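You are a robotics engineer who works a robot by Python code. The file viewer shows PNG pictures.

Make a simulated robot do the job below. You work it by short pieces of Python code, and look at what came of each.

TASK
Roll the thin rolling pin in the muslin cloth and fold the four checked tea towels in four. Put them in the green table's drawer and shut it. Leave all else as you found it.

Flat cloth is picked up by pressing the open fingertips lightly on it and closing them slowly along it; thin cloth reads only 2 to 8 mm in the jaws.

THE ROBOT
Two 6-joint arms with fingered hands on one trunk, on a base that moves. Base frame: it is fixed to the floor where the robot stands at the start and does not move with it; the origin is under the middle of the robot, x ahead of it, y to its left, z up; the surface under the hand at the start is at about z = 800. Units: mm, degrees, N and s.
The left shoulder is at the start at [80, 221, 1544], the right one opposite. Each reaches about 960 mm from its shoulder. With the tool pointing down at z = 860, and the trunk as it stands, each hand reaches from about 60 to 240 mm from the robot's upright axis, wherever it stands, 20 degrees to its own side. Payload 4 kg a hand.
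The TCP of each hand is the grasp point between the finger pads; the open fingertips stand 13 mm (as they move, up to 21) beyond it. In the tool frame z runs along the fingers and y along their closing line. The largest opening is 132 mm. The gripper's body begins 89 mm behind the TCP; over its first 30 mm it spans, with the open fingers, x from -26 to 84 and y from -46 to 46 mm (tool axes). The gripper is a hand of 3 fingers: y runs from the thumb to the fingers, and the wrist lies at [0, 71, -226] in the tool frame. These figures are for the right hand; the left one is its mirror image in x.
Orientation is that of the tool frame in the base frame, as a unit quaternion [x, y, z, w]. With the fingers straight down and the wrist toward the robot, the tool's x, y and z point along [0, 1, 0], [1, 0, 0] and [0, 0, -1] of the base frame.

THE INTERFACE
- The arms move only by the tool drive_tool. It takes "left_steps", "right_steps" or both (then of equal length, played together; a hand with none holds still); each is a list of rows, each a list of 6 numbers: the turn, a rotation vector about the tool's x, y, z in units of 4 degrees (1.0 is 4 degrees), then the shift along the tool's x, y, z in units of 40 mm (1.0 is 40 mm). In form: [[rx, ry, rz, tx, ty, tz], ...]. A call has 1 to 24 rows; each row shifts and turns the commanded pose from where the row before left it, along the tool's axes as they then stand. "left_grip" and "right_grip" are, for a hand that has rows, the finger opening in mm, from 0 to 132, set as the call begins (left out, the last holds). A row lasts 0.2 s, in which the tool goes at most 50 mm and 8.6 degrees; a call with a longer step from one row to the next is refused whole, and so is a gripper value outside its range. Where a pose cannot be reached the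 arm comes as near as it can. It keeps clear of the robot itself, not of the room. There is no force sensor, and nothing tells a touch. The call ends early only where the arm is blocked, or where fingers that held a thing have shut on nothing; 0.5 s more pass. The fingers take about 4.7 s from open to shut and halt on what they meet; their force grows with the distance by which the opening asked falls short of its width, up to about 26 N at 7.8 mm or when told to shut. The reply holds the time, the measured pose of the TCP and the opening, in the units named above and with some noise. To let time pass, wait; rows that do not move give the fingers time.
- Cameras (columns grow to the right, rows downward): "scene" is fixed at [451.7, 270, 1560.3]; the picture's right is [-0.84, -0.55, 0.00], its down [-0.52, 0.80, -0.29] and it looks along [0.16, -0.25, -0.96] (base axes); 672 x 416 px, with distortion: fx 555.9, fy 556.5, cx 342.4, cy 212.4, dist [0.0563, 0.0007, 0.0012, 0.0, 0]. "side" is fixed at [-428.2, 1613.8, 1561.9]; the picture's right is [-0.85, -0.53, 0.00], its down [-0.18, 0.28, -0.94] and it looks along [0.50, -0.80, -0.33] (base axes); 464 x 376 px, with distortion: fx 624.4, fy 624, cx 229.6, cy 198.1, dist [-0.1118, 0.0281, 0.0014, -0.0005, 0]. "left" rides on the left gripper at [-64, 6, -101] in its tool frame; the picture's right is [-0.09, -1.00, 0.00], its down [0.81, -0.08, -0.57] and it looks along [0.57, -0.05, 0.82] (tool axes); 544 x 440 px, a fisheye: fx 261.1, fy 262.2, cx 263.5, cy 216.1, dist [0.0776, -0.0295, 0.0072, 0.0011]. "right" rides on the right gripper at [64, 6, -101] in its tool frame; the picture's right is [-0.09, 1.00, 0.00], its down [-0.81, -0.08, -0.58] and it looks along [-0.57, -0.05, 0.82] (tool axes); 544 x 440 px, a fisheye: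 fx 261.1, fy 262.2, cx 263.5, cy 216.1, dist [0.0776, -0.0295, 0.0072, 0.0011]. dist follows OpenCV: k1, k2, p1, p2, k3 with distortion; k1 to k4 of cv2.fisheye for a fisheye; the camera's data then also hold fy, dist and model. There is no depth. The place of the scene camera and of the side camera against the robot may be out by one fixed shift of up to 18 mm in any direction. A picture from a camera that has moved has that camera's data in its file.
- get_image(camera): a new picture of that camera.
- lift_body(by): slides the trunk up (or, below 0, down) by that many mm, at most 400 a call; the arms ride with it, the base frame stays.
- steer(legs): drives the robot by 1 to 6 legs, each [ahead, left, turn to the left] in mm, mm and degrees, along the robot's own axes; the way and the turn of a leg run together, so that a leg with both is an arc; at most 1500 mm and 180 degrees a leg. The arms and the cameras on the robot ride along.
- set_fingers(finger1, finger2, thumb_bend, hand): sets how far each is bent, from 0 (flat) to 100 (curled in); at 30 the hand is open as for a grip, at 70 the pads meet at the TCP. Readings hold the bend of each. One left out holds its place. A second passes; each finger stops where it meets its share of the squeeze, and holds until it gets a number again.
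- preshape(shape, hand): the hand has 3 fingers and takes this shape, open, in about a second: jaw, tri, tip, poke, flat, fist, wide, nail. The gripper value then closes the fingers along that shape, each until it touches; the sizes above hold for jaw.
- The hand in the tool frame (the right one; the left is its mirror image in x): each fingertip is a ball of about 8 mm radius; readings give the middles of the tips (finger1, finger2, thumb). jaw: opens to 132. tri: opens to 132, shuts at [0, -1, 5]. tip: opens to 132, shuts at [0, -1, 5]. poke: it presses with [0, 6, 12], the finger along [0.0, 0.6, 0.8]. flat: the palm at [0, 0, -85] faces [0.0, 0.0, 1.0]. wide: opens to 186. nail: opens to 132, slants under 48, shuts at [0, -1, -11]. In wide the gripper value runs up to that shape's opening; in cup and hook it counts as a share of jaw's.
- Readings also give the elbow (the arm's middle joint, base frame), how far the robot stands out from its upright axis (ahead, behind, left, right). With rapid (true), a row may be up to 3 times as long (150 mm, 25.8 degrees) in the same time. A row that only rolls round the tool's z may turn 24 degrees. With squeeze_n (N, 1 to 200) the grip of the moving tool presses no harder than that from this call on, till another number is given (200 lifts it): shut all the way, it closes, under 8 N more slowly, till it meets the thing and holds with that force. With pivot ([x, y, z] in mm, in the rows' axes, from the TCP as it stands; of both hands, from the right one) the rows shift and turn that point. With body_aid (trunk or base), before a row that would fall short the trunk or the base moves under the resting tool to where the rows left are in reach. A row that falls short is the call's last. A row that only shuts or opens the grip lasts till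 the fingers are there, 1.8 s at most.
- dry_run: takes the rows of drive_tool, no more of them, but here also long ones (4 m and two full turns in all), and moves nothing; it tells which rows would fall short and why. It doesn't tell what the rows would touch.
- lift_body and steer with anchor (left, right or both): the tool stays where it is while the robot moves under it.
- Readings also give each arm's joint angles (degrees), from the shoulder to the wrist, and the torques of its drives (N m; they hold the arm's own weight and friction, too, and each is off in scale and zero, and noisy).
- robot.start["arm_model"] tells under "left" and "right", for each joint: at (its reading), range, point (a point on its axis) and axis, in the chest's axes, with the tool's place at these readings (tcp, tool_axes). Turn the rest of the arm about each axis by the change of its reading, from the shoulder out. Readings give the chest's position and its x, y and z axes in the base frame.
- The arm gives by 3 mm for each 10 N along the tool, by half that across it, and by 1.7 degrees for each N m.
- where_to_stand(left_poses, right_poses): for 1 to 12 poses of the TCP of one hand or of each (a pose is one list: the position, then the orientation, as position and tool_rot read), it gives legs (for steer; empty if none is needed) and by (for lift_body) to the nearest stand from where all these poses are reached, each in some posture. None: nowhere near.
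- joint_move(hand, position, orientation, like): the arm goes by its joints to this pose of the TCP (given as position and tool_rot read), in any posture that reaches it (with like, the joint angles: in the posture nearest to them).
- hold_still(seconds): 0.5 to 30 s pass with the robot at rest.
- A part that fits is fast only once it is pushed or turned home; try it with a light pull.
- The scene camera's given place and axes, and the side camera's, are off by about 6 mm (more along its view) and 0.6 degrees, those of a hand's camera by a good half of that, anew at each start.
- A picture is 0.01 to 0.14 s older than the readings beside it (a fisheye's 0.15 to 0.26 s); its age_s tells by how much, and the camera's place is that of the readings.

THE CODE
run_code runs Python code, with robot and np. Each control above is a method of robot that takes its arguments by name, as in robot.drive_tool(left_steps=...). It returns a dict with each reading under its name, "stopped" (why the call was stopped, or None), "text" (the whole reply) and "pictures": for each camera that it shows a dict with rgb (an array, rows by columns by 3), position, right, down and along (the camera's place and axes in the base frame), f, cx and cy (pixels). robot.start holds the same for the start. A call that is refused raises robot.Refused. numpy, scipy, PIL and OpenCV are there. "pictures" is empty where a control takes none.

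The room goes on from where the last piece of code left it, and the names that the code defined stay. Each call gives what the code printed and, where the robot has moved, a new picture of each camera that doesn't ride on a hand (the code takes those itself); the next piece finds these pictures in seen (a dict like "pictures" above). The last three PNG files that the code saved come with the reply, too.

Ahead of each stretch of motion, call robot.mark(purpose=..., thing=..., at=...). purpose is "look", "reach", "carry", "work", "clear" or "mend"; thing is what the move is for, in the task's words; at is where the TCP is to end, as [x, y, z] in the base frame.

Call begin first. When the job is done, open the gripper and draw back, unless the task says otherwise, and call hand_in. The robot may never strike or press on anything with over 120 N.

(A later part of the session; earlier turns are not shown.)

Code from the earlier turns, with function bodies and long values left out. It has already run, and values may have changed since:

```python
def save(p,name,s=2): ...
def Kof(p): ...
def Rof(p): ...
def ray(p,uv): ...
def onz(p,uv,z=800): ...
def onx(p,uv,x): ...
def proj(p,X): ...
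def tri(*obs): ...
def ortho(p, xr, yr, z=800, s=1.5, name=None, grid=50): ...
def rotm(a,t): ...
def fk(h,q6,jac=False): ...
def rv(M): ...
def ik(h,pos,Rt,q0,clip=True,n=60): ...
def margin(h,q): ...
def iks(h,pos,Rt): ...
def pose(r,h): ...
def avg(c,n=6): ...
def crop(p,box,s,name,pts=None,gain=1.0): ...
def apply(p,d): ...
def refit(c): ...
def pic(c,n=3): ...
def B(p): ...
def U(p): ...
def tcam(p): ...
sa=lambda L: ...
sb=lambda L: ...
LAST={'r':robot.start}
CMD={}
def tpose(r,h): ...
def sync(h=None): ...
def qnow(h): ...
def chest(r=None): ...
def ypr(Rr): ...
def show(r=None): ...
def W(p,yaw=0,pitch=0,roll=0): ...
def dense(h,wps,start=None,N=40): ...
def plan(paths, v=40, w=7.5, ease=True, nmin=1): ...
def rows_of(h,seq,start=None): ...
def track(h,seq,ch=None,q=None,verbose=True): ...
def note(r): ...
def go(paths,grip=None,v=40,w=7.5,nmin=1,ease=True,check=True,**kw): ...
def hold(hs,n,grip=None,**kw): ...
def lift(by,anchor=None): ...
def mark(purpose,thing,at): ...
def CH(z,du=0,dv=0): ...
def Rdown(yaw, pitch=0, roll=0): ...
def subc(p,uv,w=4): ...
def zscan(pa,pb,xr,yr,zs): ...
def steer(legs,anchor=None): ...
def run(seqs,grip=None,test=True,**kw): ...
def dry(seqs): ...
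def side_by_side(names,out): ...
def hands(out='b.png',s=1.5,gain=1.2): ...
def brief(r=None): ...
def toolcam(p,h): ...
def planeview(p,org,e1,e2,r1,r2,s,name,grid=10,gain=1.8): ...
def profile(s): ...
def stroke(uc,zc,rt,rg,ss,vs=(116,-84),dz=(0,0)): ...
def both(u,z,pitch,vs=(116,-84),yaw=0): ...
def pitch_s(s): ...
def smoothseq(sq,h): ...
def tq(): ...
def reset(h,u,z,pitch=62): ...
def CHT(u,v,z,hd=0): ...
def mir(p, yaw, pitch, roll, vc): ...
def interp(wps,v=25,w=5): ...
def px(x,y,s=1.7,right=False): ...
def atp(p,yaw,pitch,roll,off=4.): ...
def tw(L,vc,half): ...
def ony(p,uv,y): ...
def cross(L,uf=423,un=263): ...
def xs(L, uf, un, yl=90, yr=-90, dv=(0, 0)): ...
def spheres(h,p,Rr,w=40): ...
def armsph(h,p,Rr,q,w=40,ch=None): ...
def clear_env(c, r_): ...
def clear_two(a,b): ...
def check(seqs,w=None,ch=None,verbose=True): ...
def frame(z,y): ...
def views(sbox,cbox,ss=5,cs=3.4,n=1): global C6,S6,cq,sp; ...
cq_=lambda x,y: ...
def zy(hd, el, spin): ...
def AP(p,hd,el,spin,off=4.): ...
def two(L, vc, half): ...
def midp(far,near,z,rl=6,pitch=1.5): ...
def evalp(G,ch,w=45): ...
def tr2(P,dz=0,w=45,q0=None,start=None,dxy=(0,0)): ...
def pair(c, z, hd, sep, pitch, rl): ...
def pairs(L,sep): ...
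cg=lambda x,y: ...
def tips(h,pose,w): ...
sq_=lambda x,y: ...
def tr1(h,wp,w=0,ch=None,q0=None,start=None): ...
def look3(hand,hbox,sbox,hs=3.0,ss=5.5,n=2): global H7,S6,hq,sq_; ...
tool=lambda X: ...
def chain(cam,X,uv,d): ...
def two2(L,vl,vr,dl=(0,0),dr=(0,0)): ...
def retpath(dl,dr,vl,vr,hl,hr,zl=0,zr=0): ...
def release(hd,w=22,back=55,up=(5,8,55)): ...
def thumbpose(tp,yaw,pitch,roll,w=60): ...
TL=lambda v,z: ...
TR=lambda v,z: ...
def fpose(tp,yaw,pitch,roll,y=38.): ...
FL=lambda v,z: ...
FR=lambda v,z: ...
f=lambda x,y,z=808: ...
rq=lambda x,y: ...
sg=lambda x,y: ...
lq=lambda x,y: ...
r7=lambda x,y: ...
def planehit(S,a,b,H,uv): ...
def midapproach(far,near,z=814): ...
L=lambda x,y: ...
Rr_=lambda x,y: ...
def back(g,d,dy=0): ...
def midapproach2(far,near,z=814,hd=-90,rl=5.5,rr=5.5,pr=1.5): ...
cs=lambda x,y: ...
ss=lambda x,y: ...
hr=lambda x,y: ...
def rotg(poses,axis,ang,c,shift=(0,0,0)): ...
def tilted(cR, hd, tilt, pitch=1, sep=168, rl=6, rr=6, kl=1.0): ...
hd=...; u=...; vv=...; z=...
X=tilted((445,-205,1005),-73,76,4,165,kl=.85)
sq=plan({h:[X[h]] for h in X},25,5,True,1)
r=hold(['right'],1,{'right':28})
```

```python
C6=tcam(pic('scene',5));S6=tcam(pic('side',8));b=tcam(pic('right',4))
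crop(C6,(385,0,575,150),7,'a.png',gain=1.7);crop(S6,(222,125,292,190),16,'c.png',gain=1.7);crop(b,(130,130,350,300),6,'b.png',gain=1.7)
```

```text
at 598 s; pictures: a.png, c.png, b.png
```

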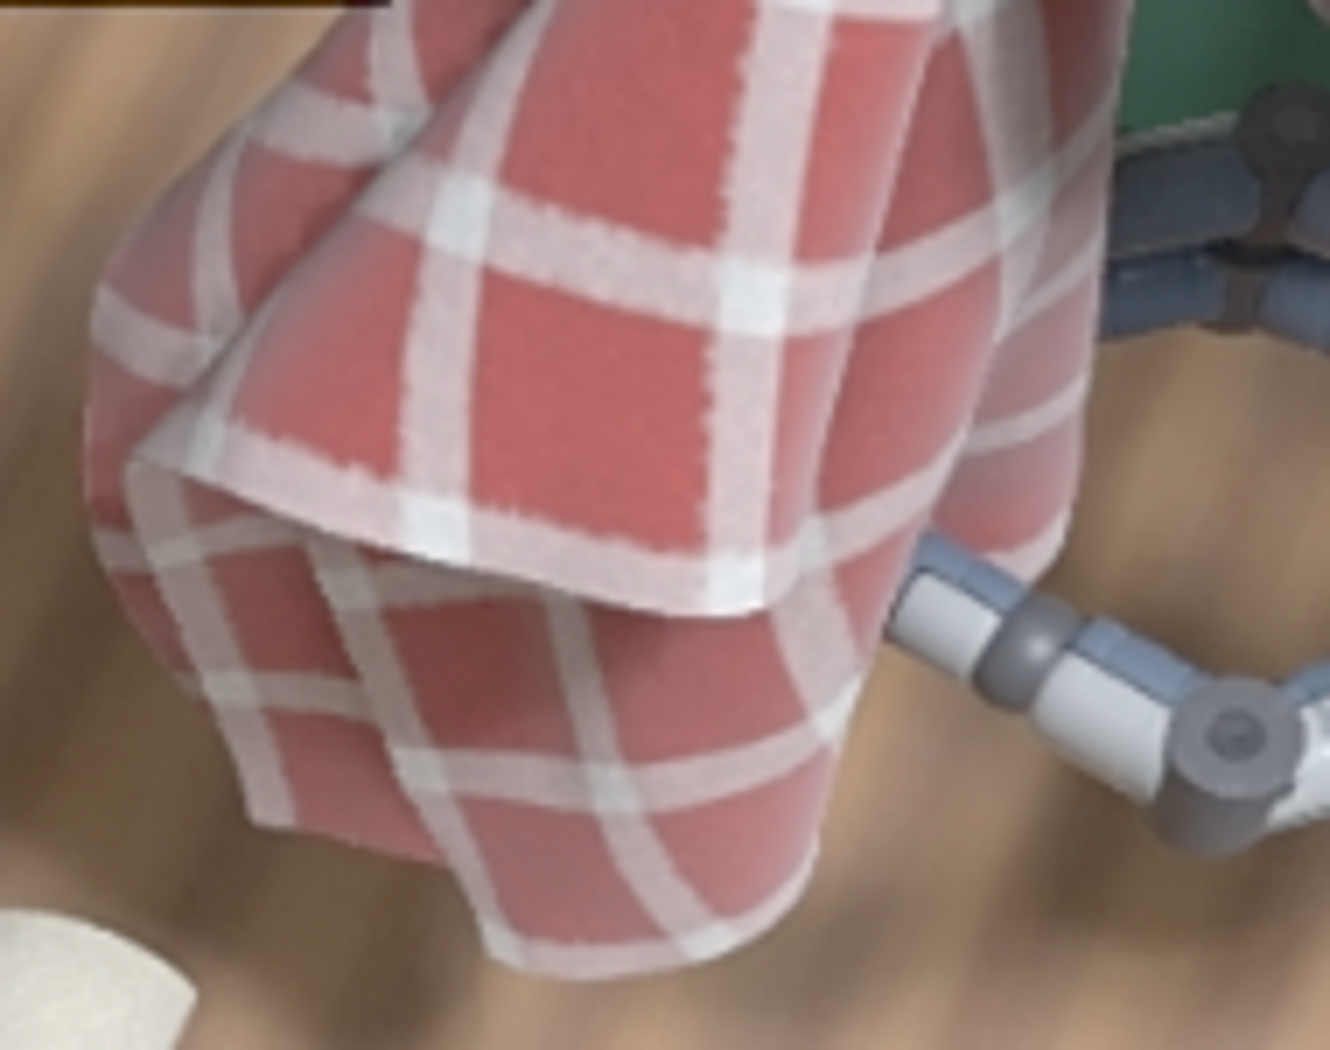

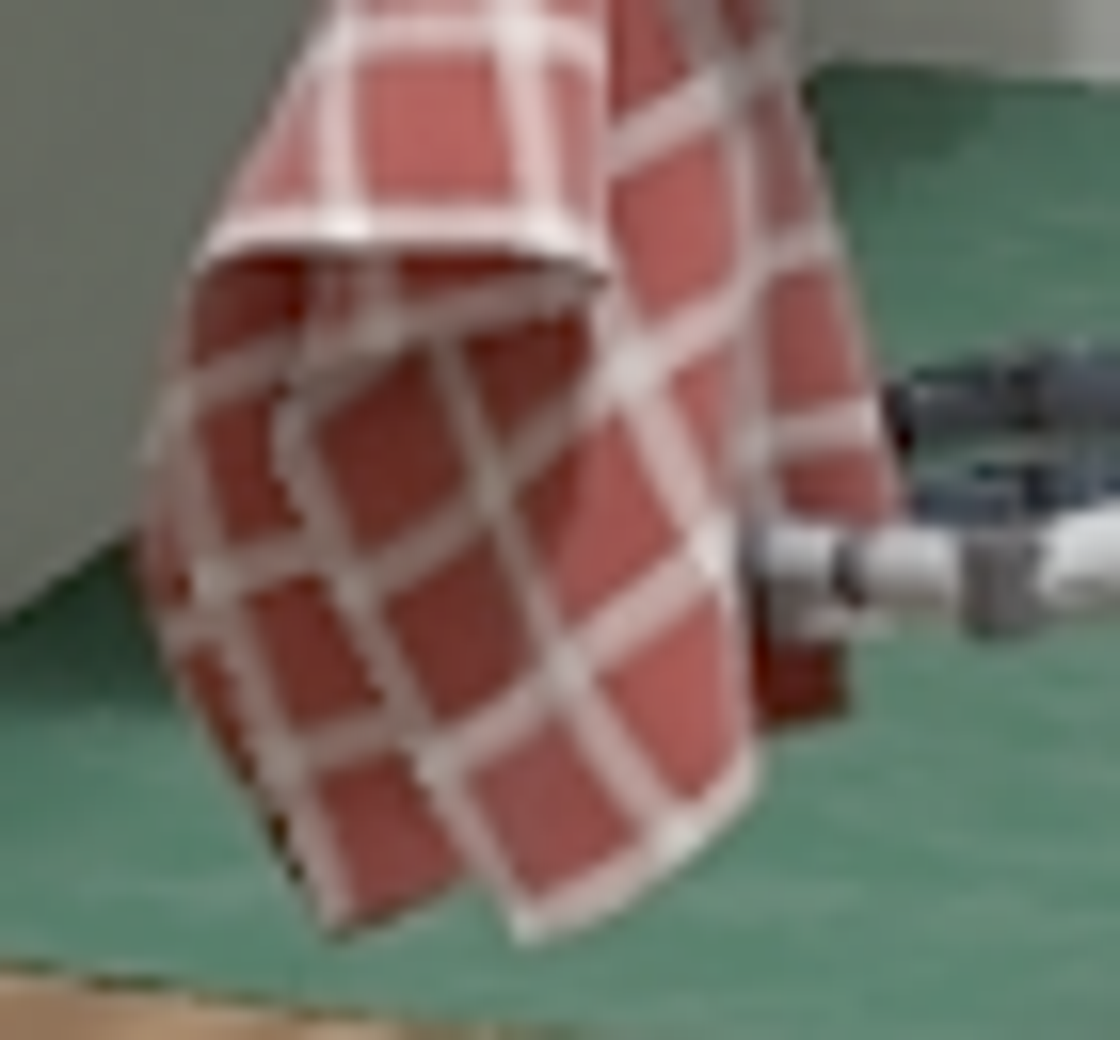

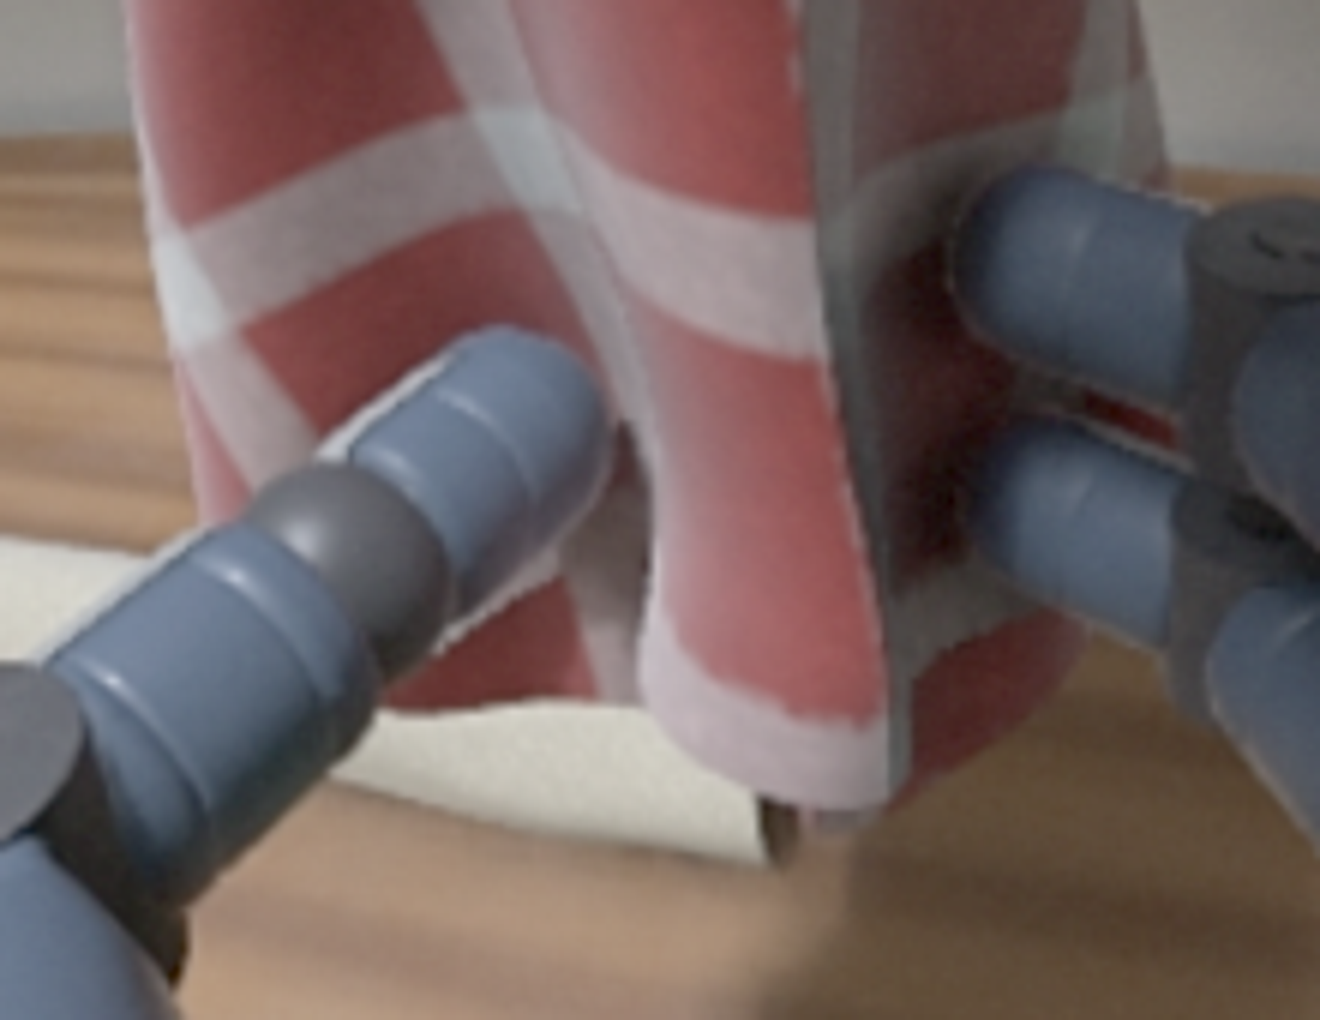

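```python
cs=lambda x,y:(385+x/7-.5,y/7-.5);ss=lambda x,y:(222+x/16-.5,125+y/16-.5);hr=lambda x,y:(130+x/6-.5,130+y/6-.5)
p,Rr=tpose(LAST['r'],'right')
for nm,o in[('inner ridge end',((b,hr(835,828)),(S6,ss(848,715)))),('outer ridge end',((b,hr(850,805)),(S6,ss(888,625)),(C6,cs(1055,560)))),('outer ridge stripe',((b,hr(815,290)),(S6,ss(875,415)),(C6,cs(1082,390)))),
            ('outer corner',((C6,cs(495,960)),(S6,ss(520,945)))),('inner corner',((C6,cs(255,825)),(S6,ss(335,940))))]:
    X,e=tri(*o);print(nm,X,e,tool(X))
```

```text
inner ridge end [ 436.1 -208.2  965.8] [0.6, 0.6] [-39.5  -0.4  -2.3]
outer ridge end [ 426.  -211.9  985. ] [0.8, 2.7, 2.6] [-22.    1.3 -15.6]
outer ridge stripe [ 433.4 -211.7 1027.9] [0.4, 0.6, 0.6] [ 21.5   3.4 -14.4]
outer corner [ 480.7 -137.7  931.4] [0.0, 0.0] [-64.4 -59.5  61.1]
inner corner [ 527.1 -150.9  922.2] [1.6, 1.6] [-68.  -36.4 104.3]
at 598 s; pictures: none, as the robot has not moved
```

```python
g=CMD['right'];tg=(g[0]+g[1][:,2]*15+g[1][:,0]*2+g[1][:,1]*1,g[1])
sq={'right':[(g[0]+(tg[0]-g[0])*t,g[1]) for t in(.15,.5,.85,1)]}
mark('mend','red checked tea towel',tg[0])
run(sq,{'right':38})
r=hold(['right'],1,{'right':0});print(r['left_width'],r['right_width'])
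look3('right',(130,20,390,330),(205,85,315,215),hs=3.2,ss=7.6)
C6=tcam(pic('scene',3));crop(C6,(385,0,575,150),6,'a.png',gain=1.5)
```

```text
8.2 0.0
split 832 settle 1
at 603 s; pictures: scene, side, c.png, a.png
```

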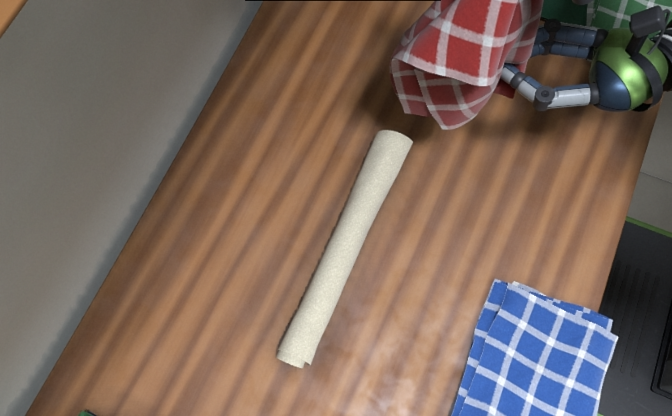

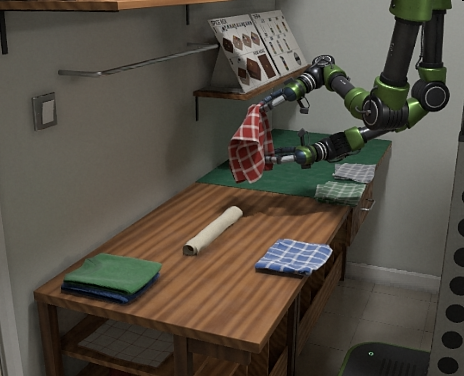

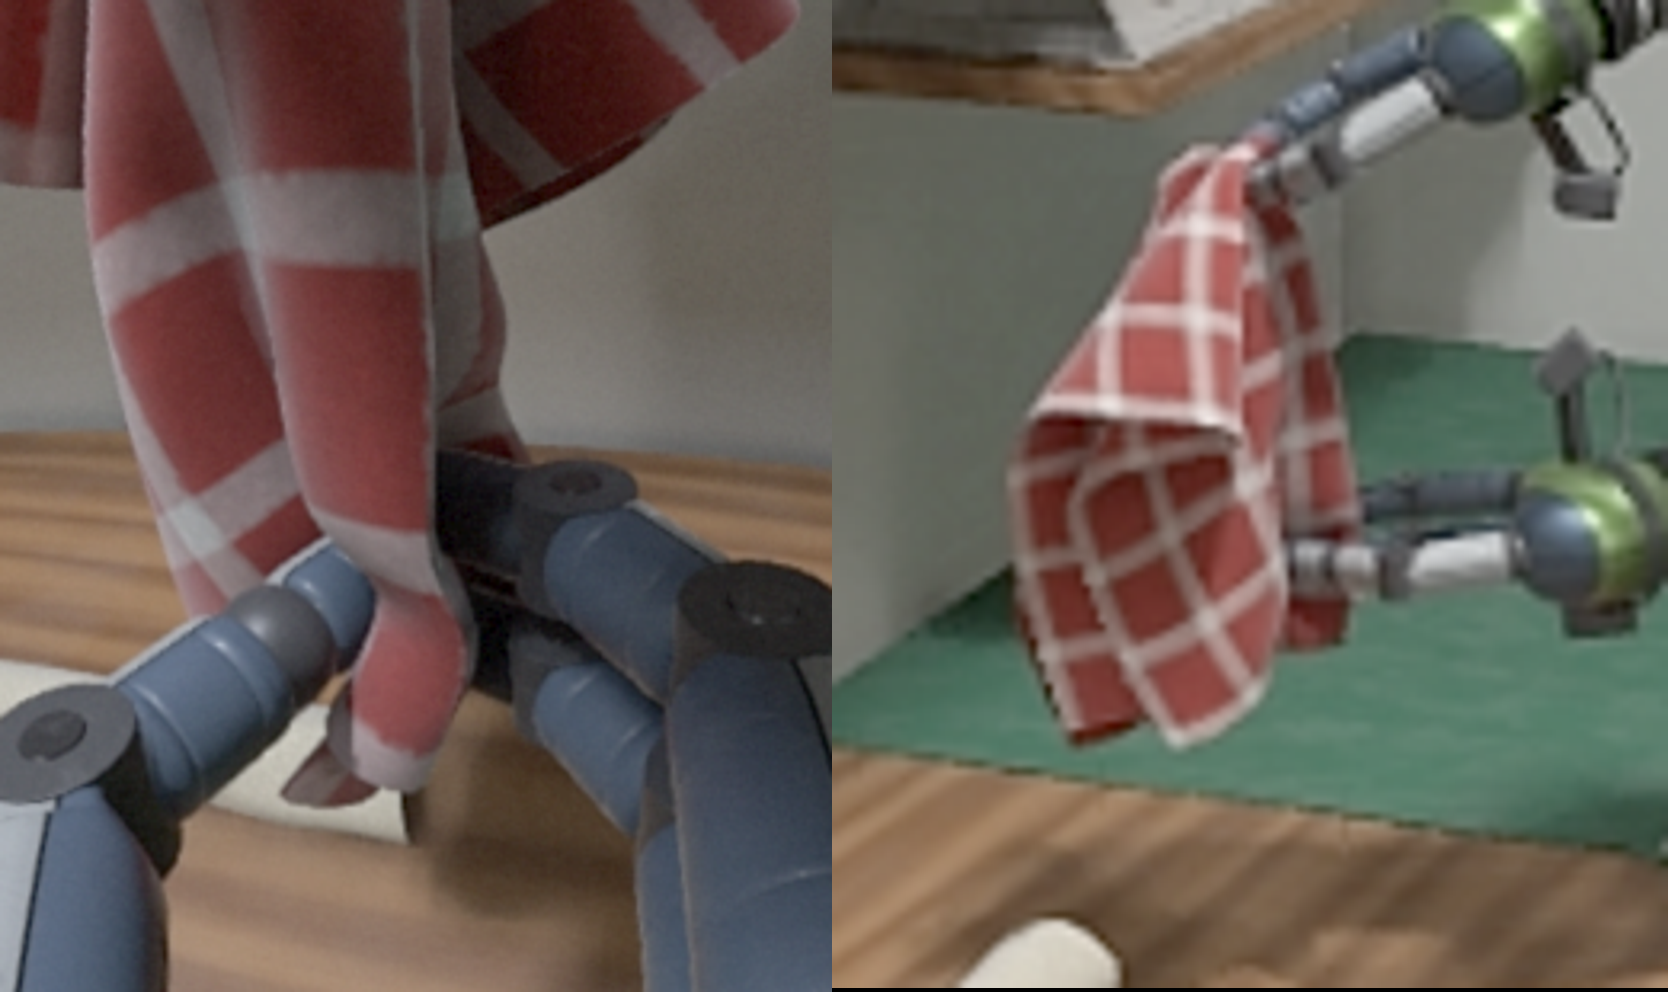

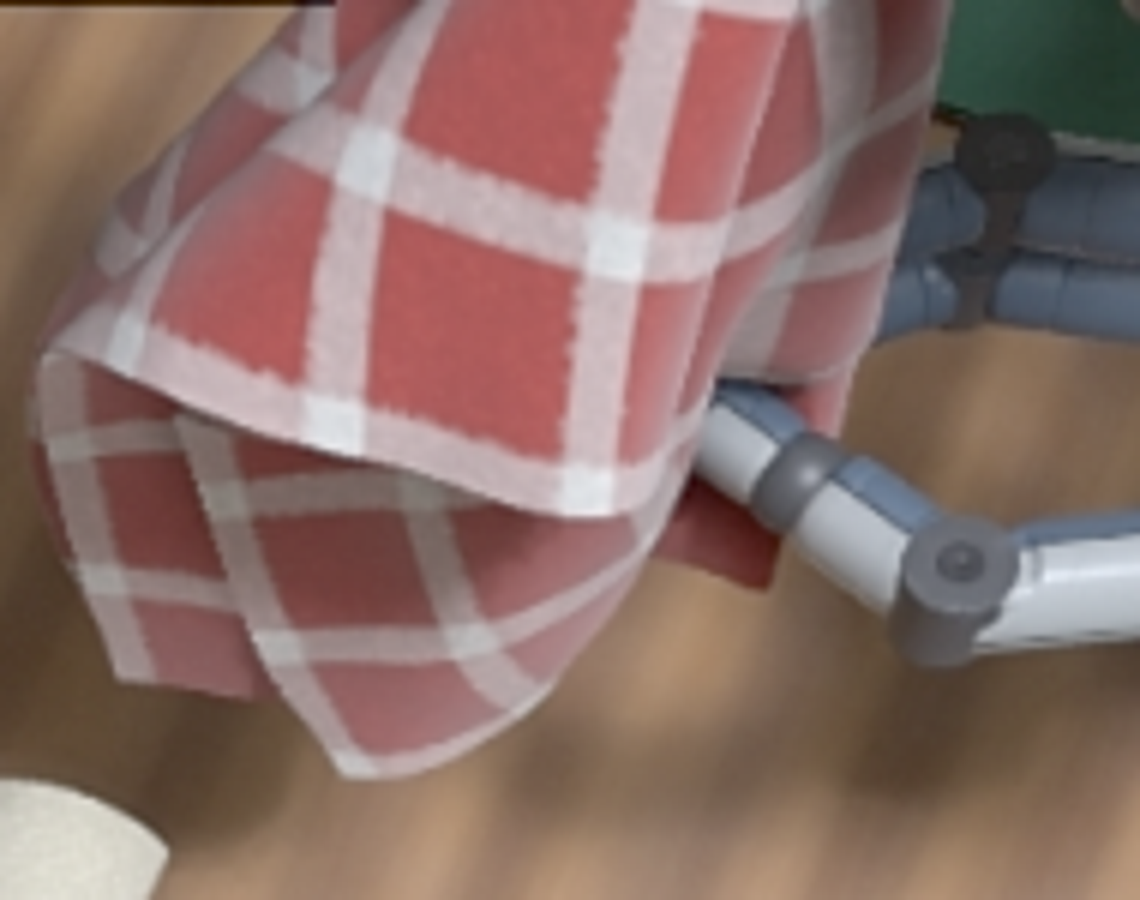

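```python
print(np.linalg.norm((CMD['left'][0]+4*CMD['left'][1][:,2])-(CMD['right'][0]+4*CMD['right'][1][:,2])))
X=[tilted((425,-225,1005),-60,52,12,166,7,7,.9),tilted((410,-265,1008),-36,24,30,167,9,9,1),pair((437,-213),1010,0,168,50,10)]
sq=plan({h:[x[h] for x in X] for h in('left','right')},30,7,True,1);o=check(sq,{'left':8,'right':2});print(dry(sq),len(sq['left']))
print(np.round(track('right',sq['right'],None,verbose=False)[0]).astype(int)[::2])
```

```text
162.11477309573618
{'left': {'err': 3.0, 'marg': 0, 'step': 7, 'env': 159, 'qend': [-18, -11, 107, 5, -85, 11]}, 'right': {'err': 0.2, 'marg': 30, 'step': 22, 'env': 177, 'qend': [-19, -10, 107, 4, -85, 11]}, 'two': 29}
[] 16
[[-24 -12  81 106 -31 -18]
 [-22 -16  94  69 -37  21]
 [-19 -16 102  49 -51  38]
 [-19 -15 106  36 -65  44]
 [-19 -13 108  26 -77  44]
 [-19 -13 108  19 -81  34]
 [-19 -12 108  12 -84  23]
 [-19 -11 107   6 -85  14]]
at 603 s; pictures: scene, side
```

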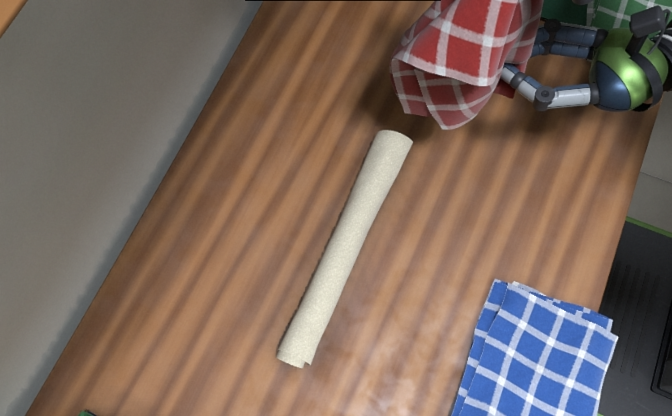

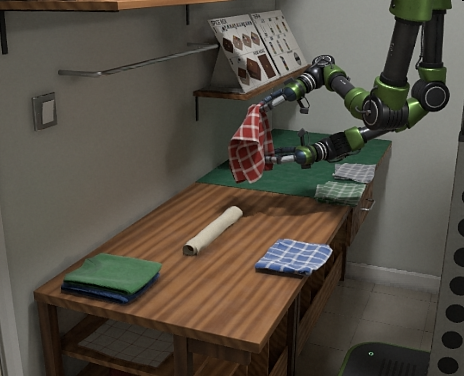

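```python
X=[tilted((435,-225,1000),-62,52,20,163,7,7,.95),tilted((420,-265,1003),-37,24,38,165,9,9,1),pair((437,-213),1010,0,166,50,10)]
sq=plan({h:[x[h] for x in X] for h in('left','right')},30,7,True,1);o=check(sq,{'left':8,'right':2})
assert o['left']['err']<1.5 and o['two']>8
mark('carry','red checked tea towel',X[-1]['left'][0])
r=run(sq);print(r['left_width'],r['right_width'])
hands();views((220,110,340,230),(380,0,672,220),ss=7,cs=3.2,n=2)
```

```text
{'left': {'err': 0.2, 'marg': 7, 'step': 7, 'env': 180, 'qend': [-18, -11, 107, 4, -85, 11]}, 'right': {'err': 0.2, 'marg': 30, 'step': 26, 'env': 176, 'qend': [-19, -10, 107, 4, -85, 12]}, 'two': 22}
7.8 0.0
at 607 s; pictures: scene, side, b.png, c.png
```

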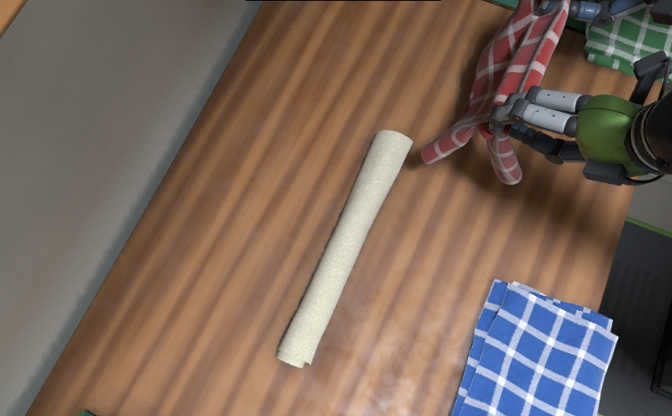

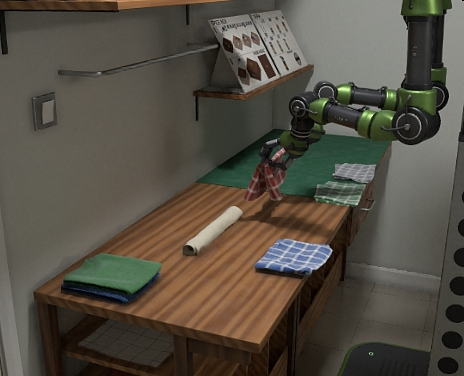

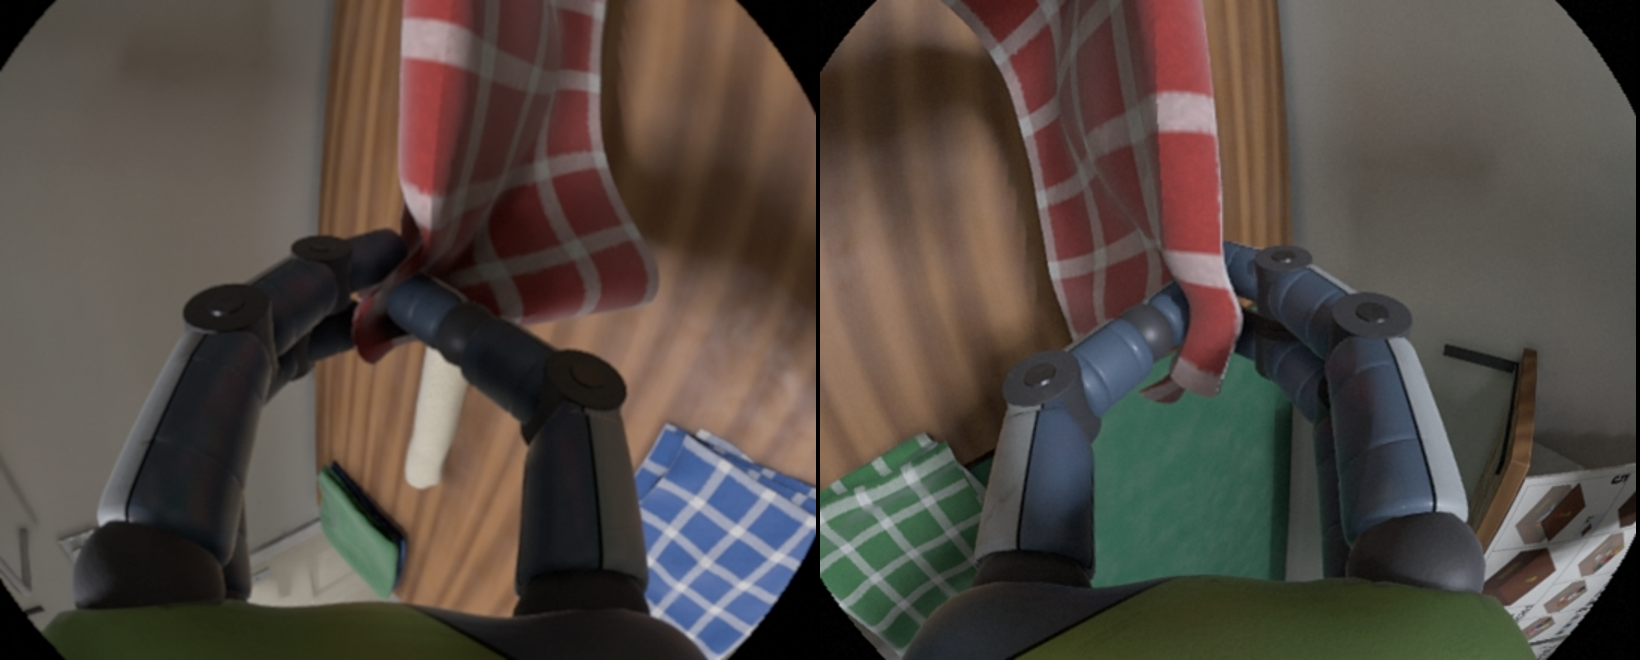

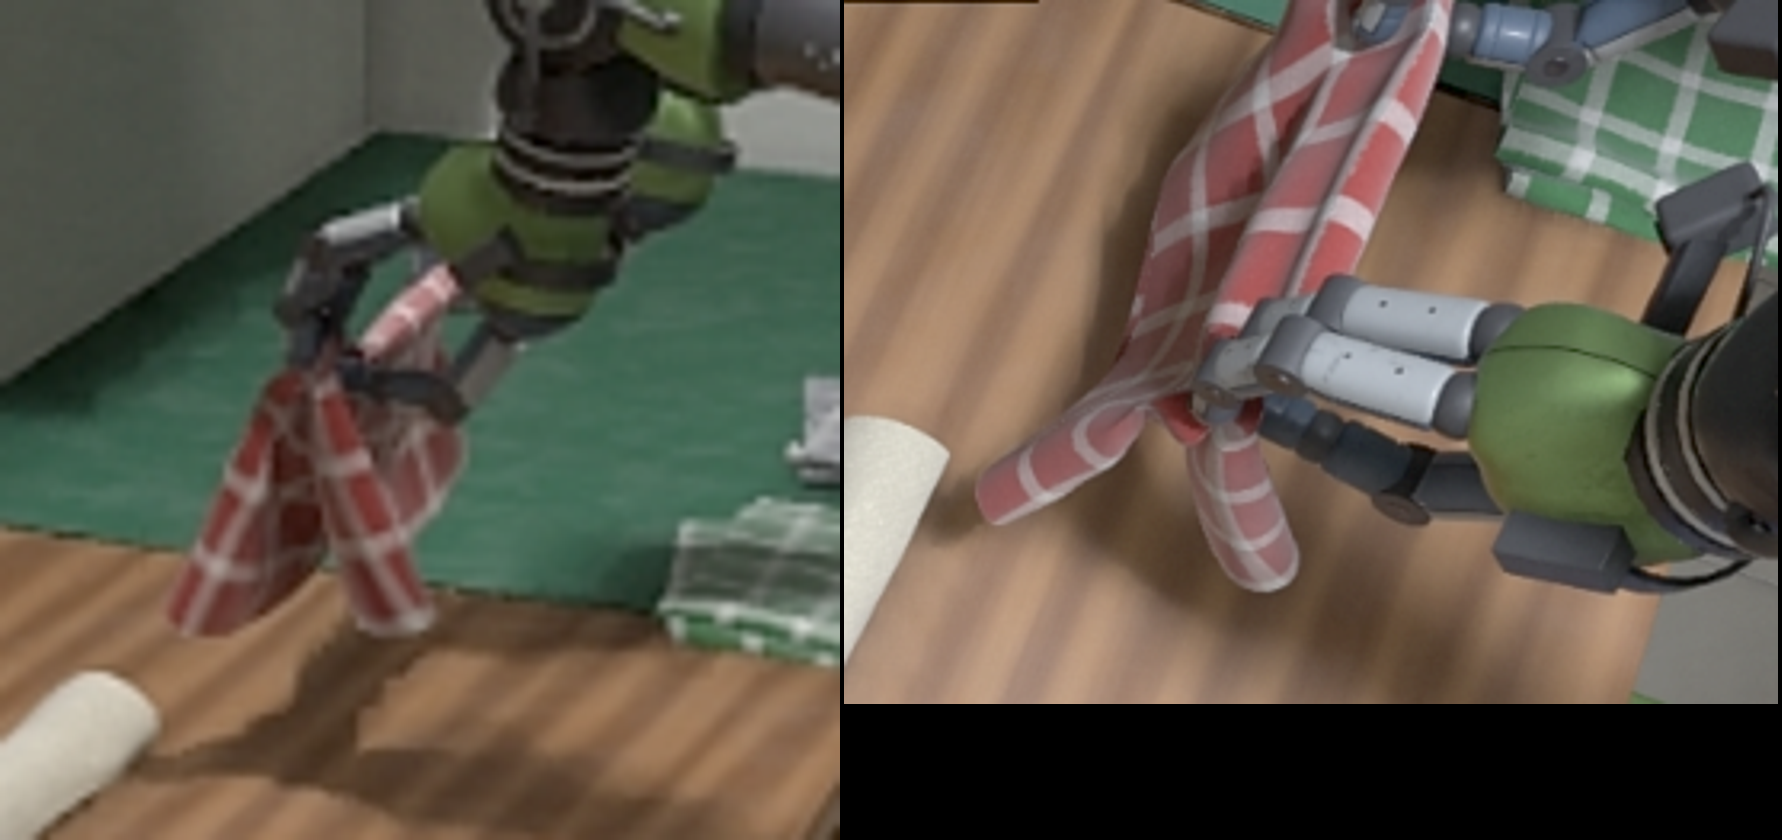

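```python
vc=-218
P=pairs([(452,vc+2,975,0,52,10),(444,vc+1,946,0,54,10),(398,vc,931,0,55,10),(343,vc,913,0,56,10),(288,vc,881,0,56,10),(246,vc,848,0,58,10),(222,vc,829,0,60,10)],166)
P['right']=[(p_+np.array([9,0,0])*k/6,R_) for k,(p_,R_) in enumerate(P['right'])]
sq=plan(P,20,7,True,1);o=check(sq,{'left':8,'right':2});print(dry(sq),len(sq['left']))
e={h:[(P[h][-1][0]+np.array(d),P[h][-1][1]) for d in((-30,0,-2),(-58,0,14))] for h in P}
s2={h:sq[h]+e[h] for h in sq};check(s2);print(dry({h:s2[h][-24:] for h in s2}) if len(s2['left'])<=24 else '')
```

```text
{'left': {'err': 0.2, 'marg': 32, 'step': 10, 'env': 9, 'qend': [-64, -28, 82, -22, -40, 71]}, 'right': {'err': 0.2, 'marg': 32, 'step': 9, 'env': 11, 'qend': [-58, -28, 82, -20, -38, 64]}, 'two': 33}
[] 18
{'left': {'err': 0.2, 'marg': 12, 'step': 17, 'env': 1, 'qend': [-95, -31, 86, -26, -52, 103]}, 'right': {'err': 0.2, 'marg': 18, 'step': 18, 'env': -5, 'qend': [-89, -31, 86, -26, -49, 97]}, 'two': 33}
[]
at 607 s; pictures: scene, side
```

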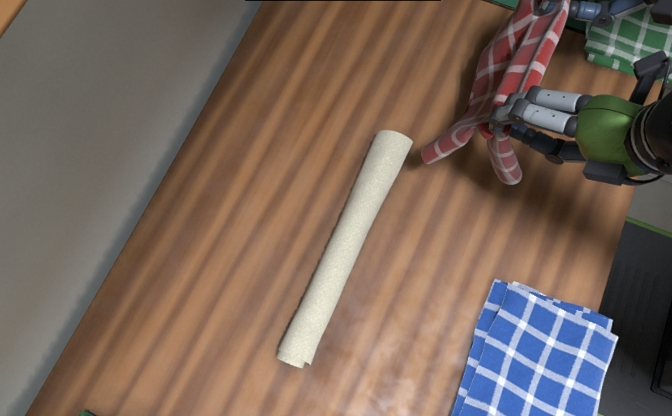

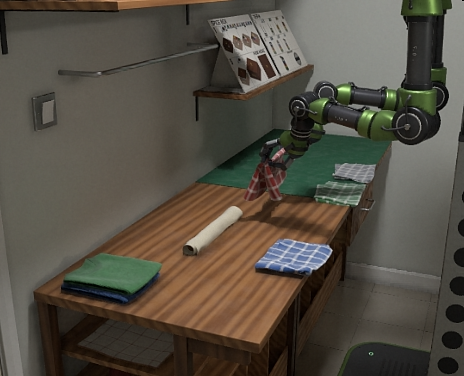

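```python
k=[i for i,x in enumerate(sq['left']) if x[0][0]<335][0]+1;print(k)
mark('work','red checked tea towel',P['left'][-1][0])
run({h:sq[h][:k] for h in sq});REST={h:sq[h][k:] for h in sq}
hands();views((240,130,370,240),(420,30,672,250),ss=7,cs=3.4,n=2)
```

```text
10
at 610 s; pictures: scene, side, b.png, c.png
```

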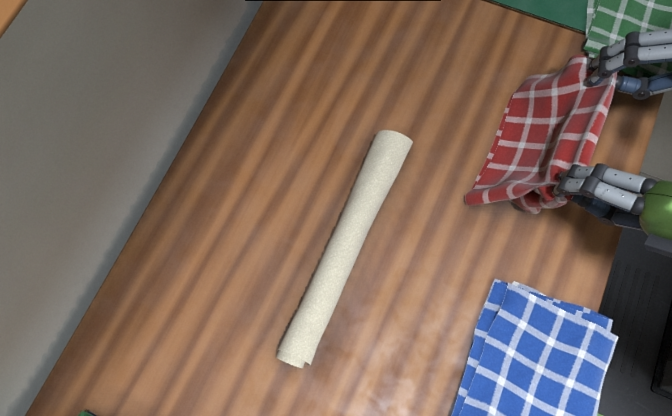

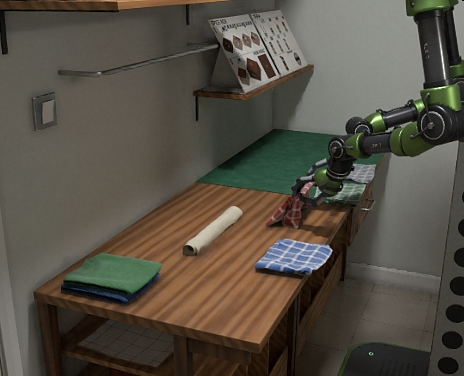

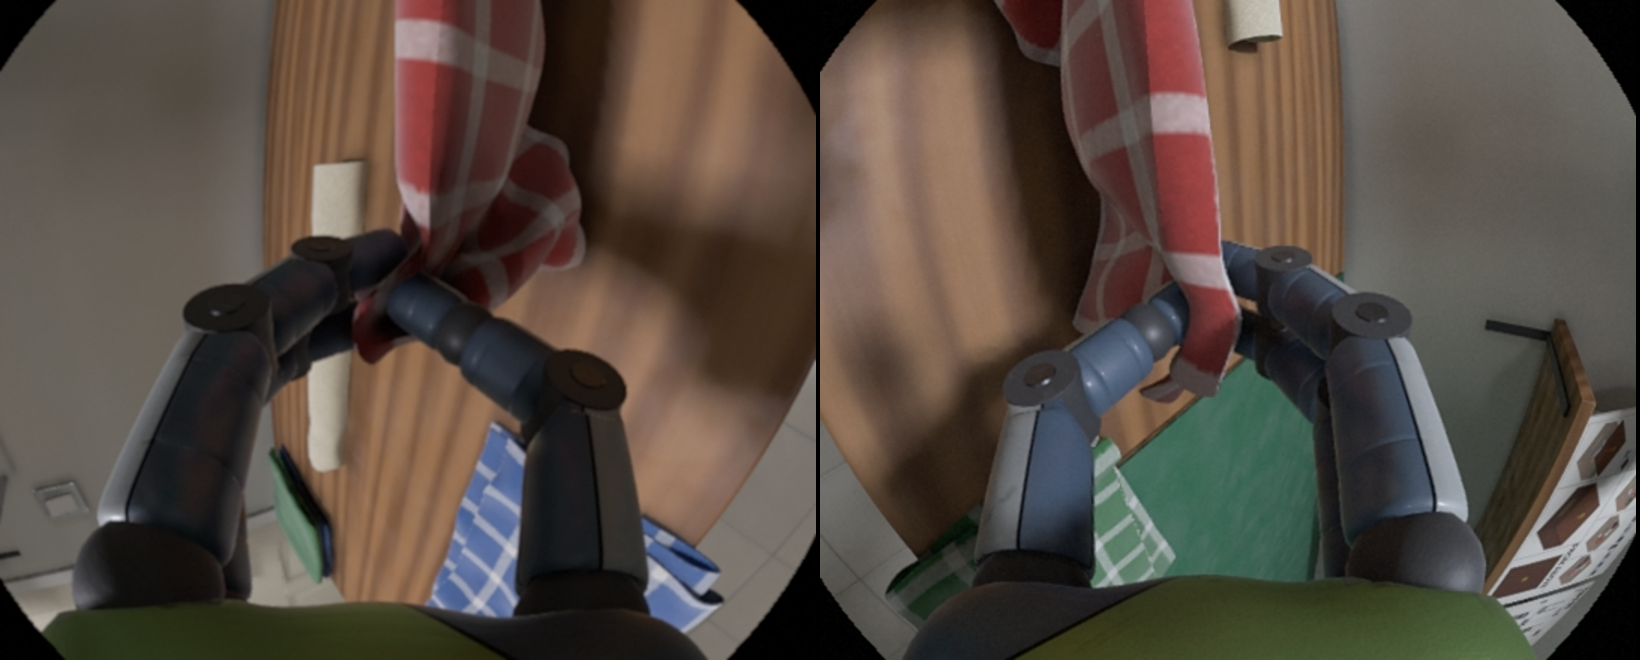

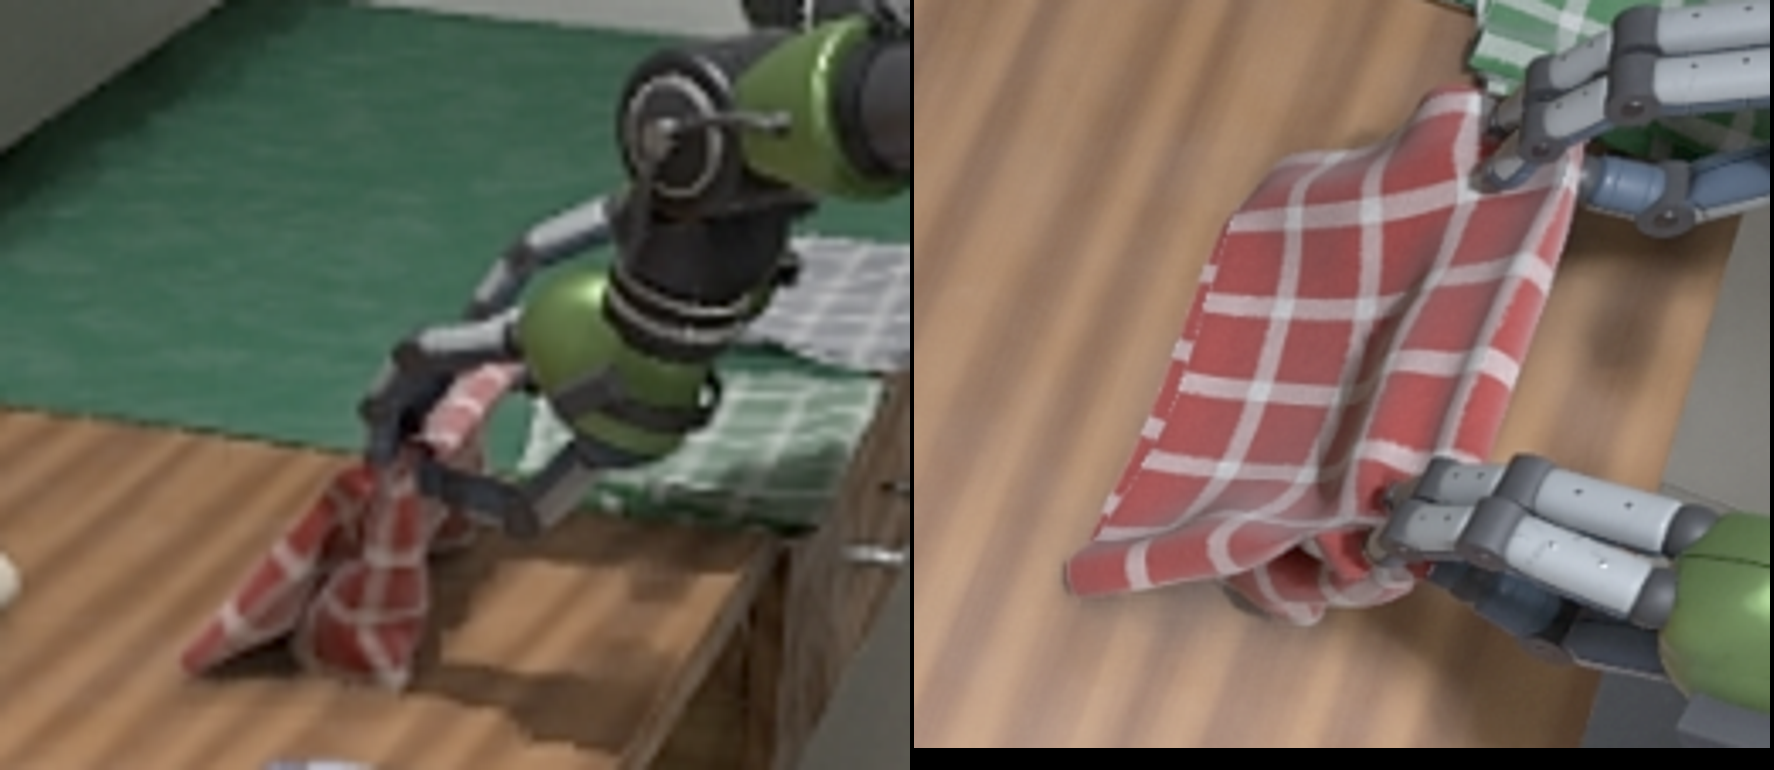

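```python
P=pairs([(290,vc,906,0,57,10),(250,vc,890,0,58,10),(228,vc,868,0,59,10)],166)
P['right']=[(p_+np.array([7,0,0]),R_) for k,(p_,R_) in enumerate(P['right'])]
sq=plan(P,20,7,True,1);o=check(sq,{'left':8,'right':2})
run(sq)
hands();views((260,140,380,250),(470,60,672,270),ss=7.4,cs=3.9,n=2)
```

```text
{'left': {'err': 0.2, 'marg': 34, 'step': 7, 'env': 48, 'qend': [-59, -31, 92, -16, -46, 62]}, 'right': {'err': 0.2, 'marg': 34, 'step': 7, 'env': 48, 'qend': [-55, -31, 92, -15, -44, 56]}, 'two': 34}
at 612 s; pictures: scene, side, b.png, c.png
```

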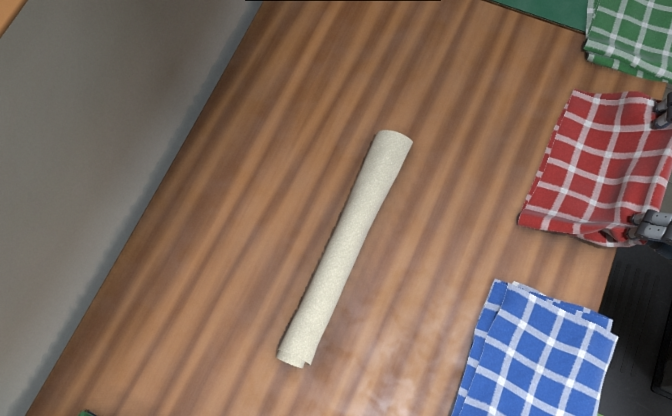

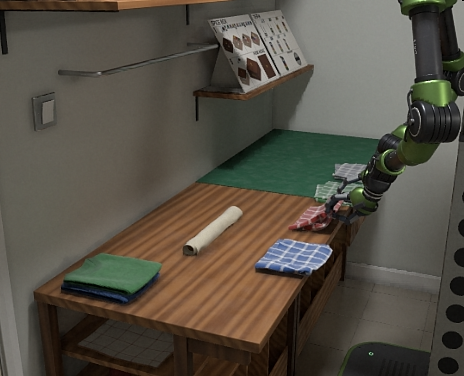

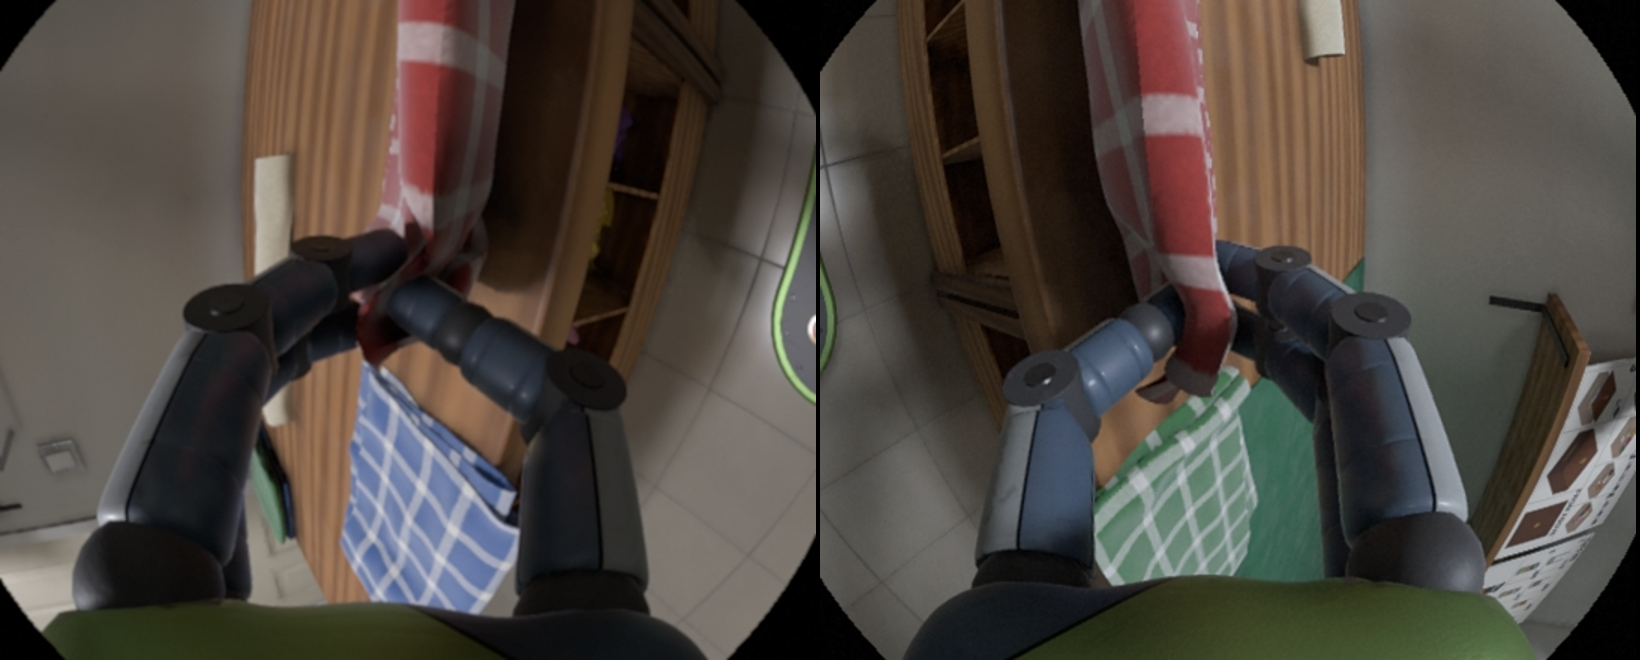

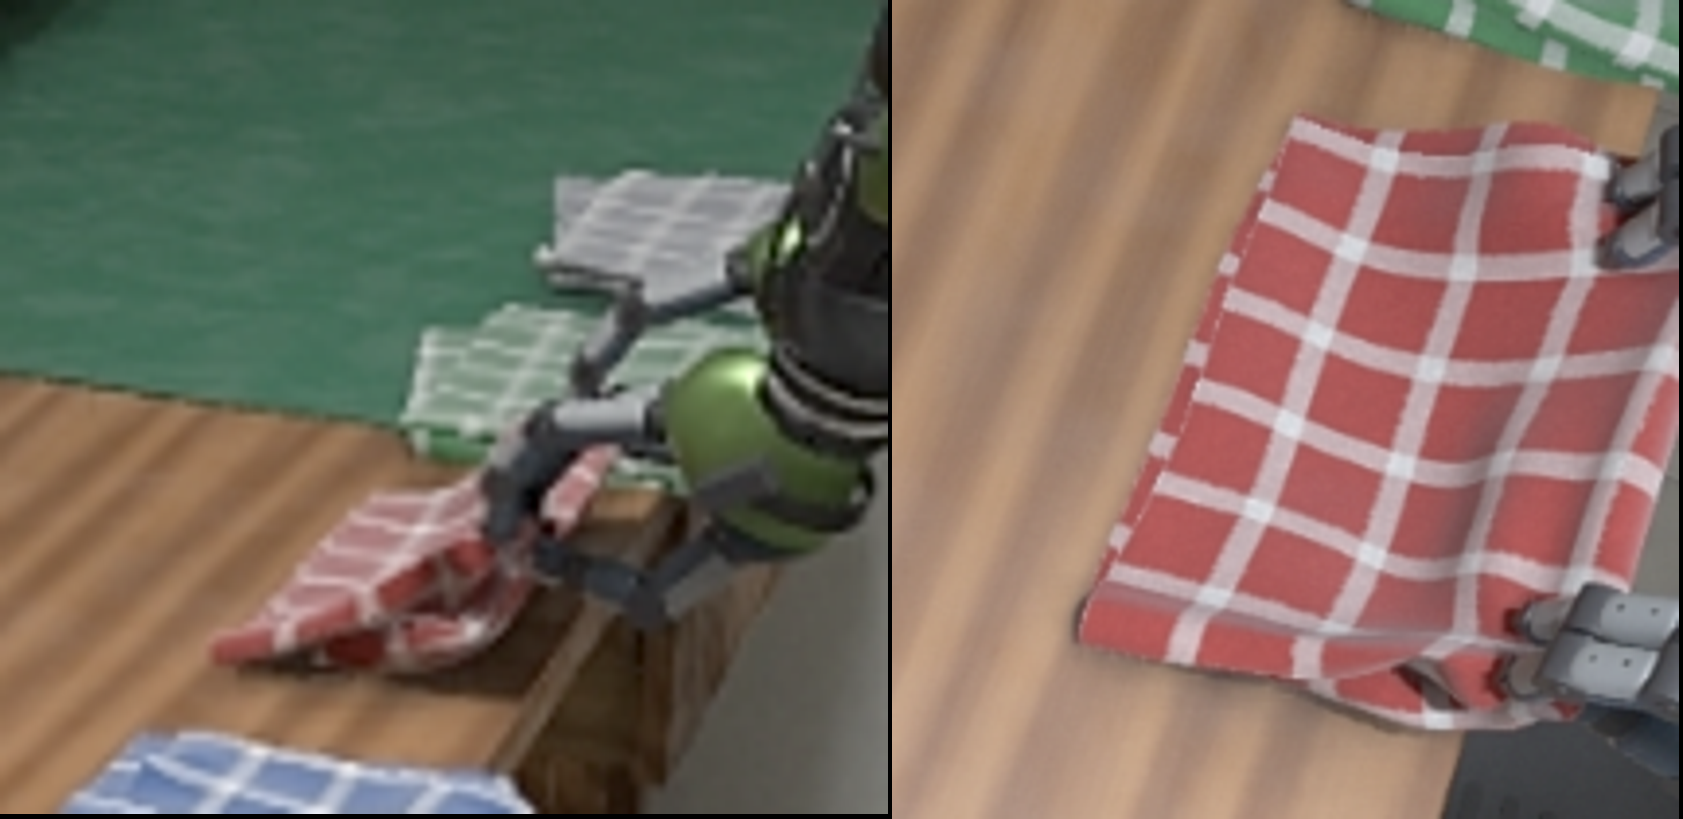

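```python
S6=tcam(pic('side',10));C6=tcam(pic('scene',5));a=tcam(pic('left',5))
crop(S6,(283,195,343,240),20,'c.png',gain=1.7);crop(C6,(505,195,650,265),9,'a.png',gain=1.5);crop(a,(230,90,370,250),7,'b.png',gain=2.6)
```

```text
at 612 s; pictures: c.png, a.png, b.png
```

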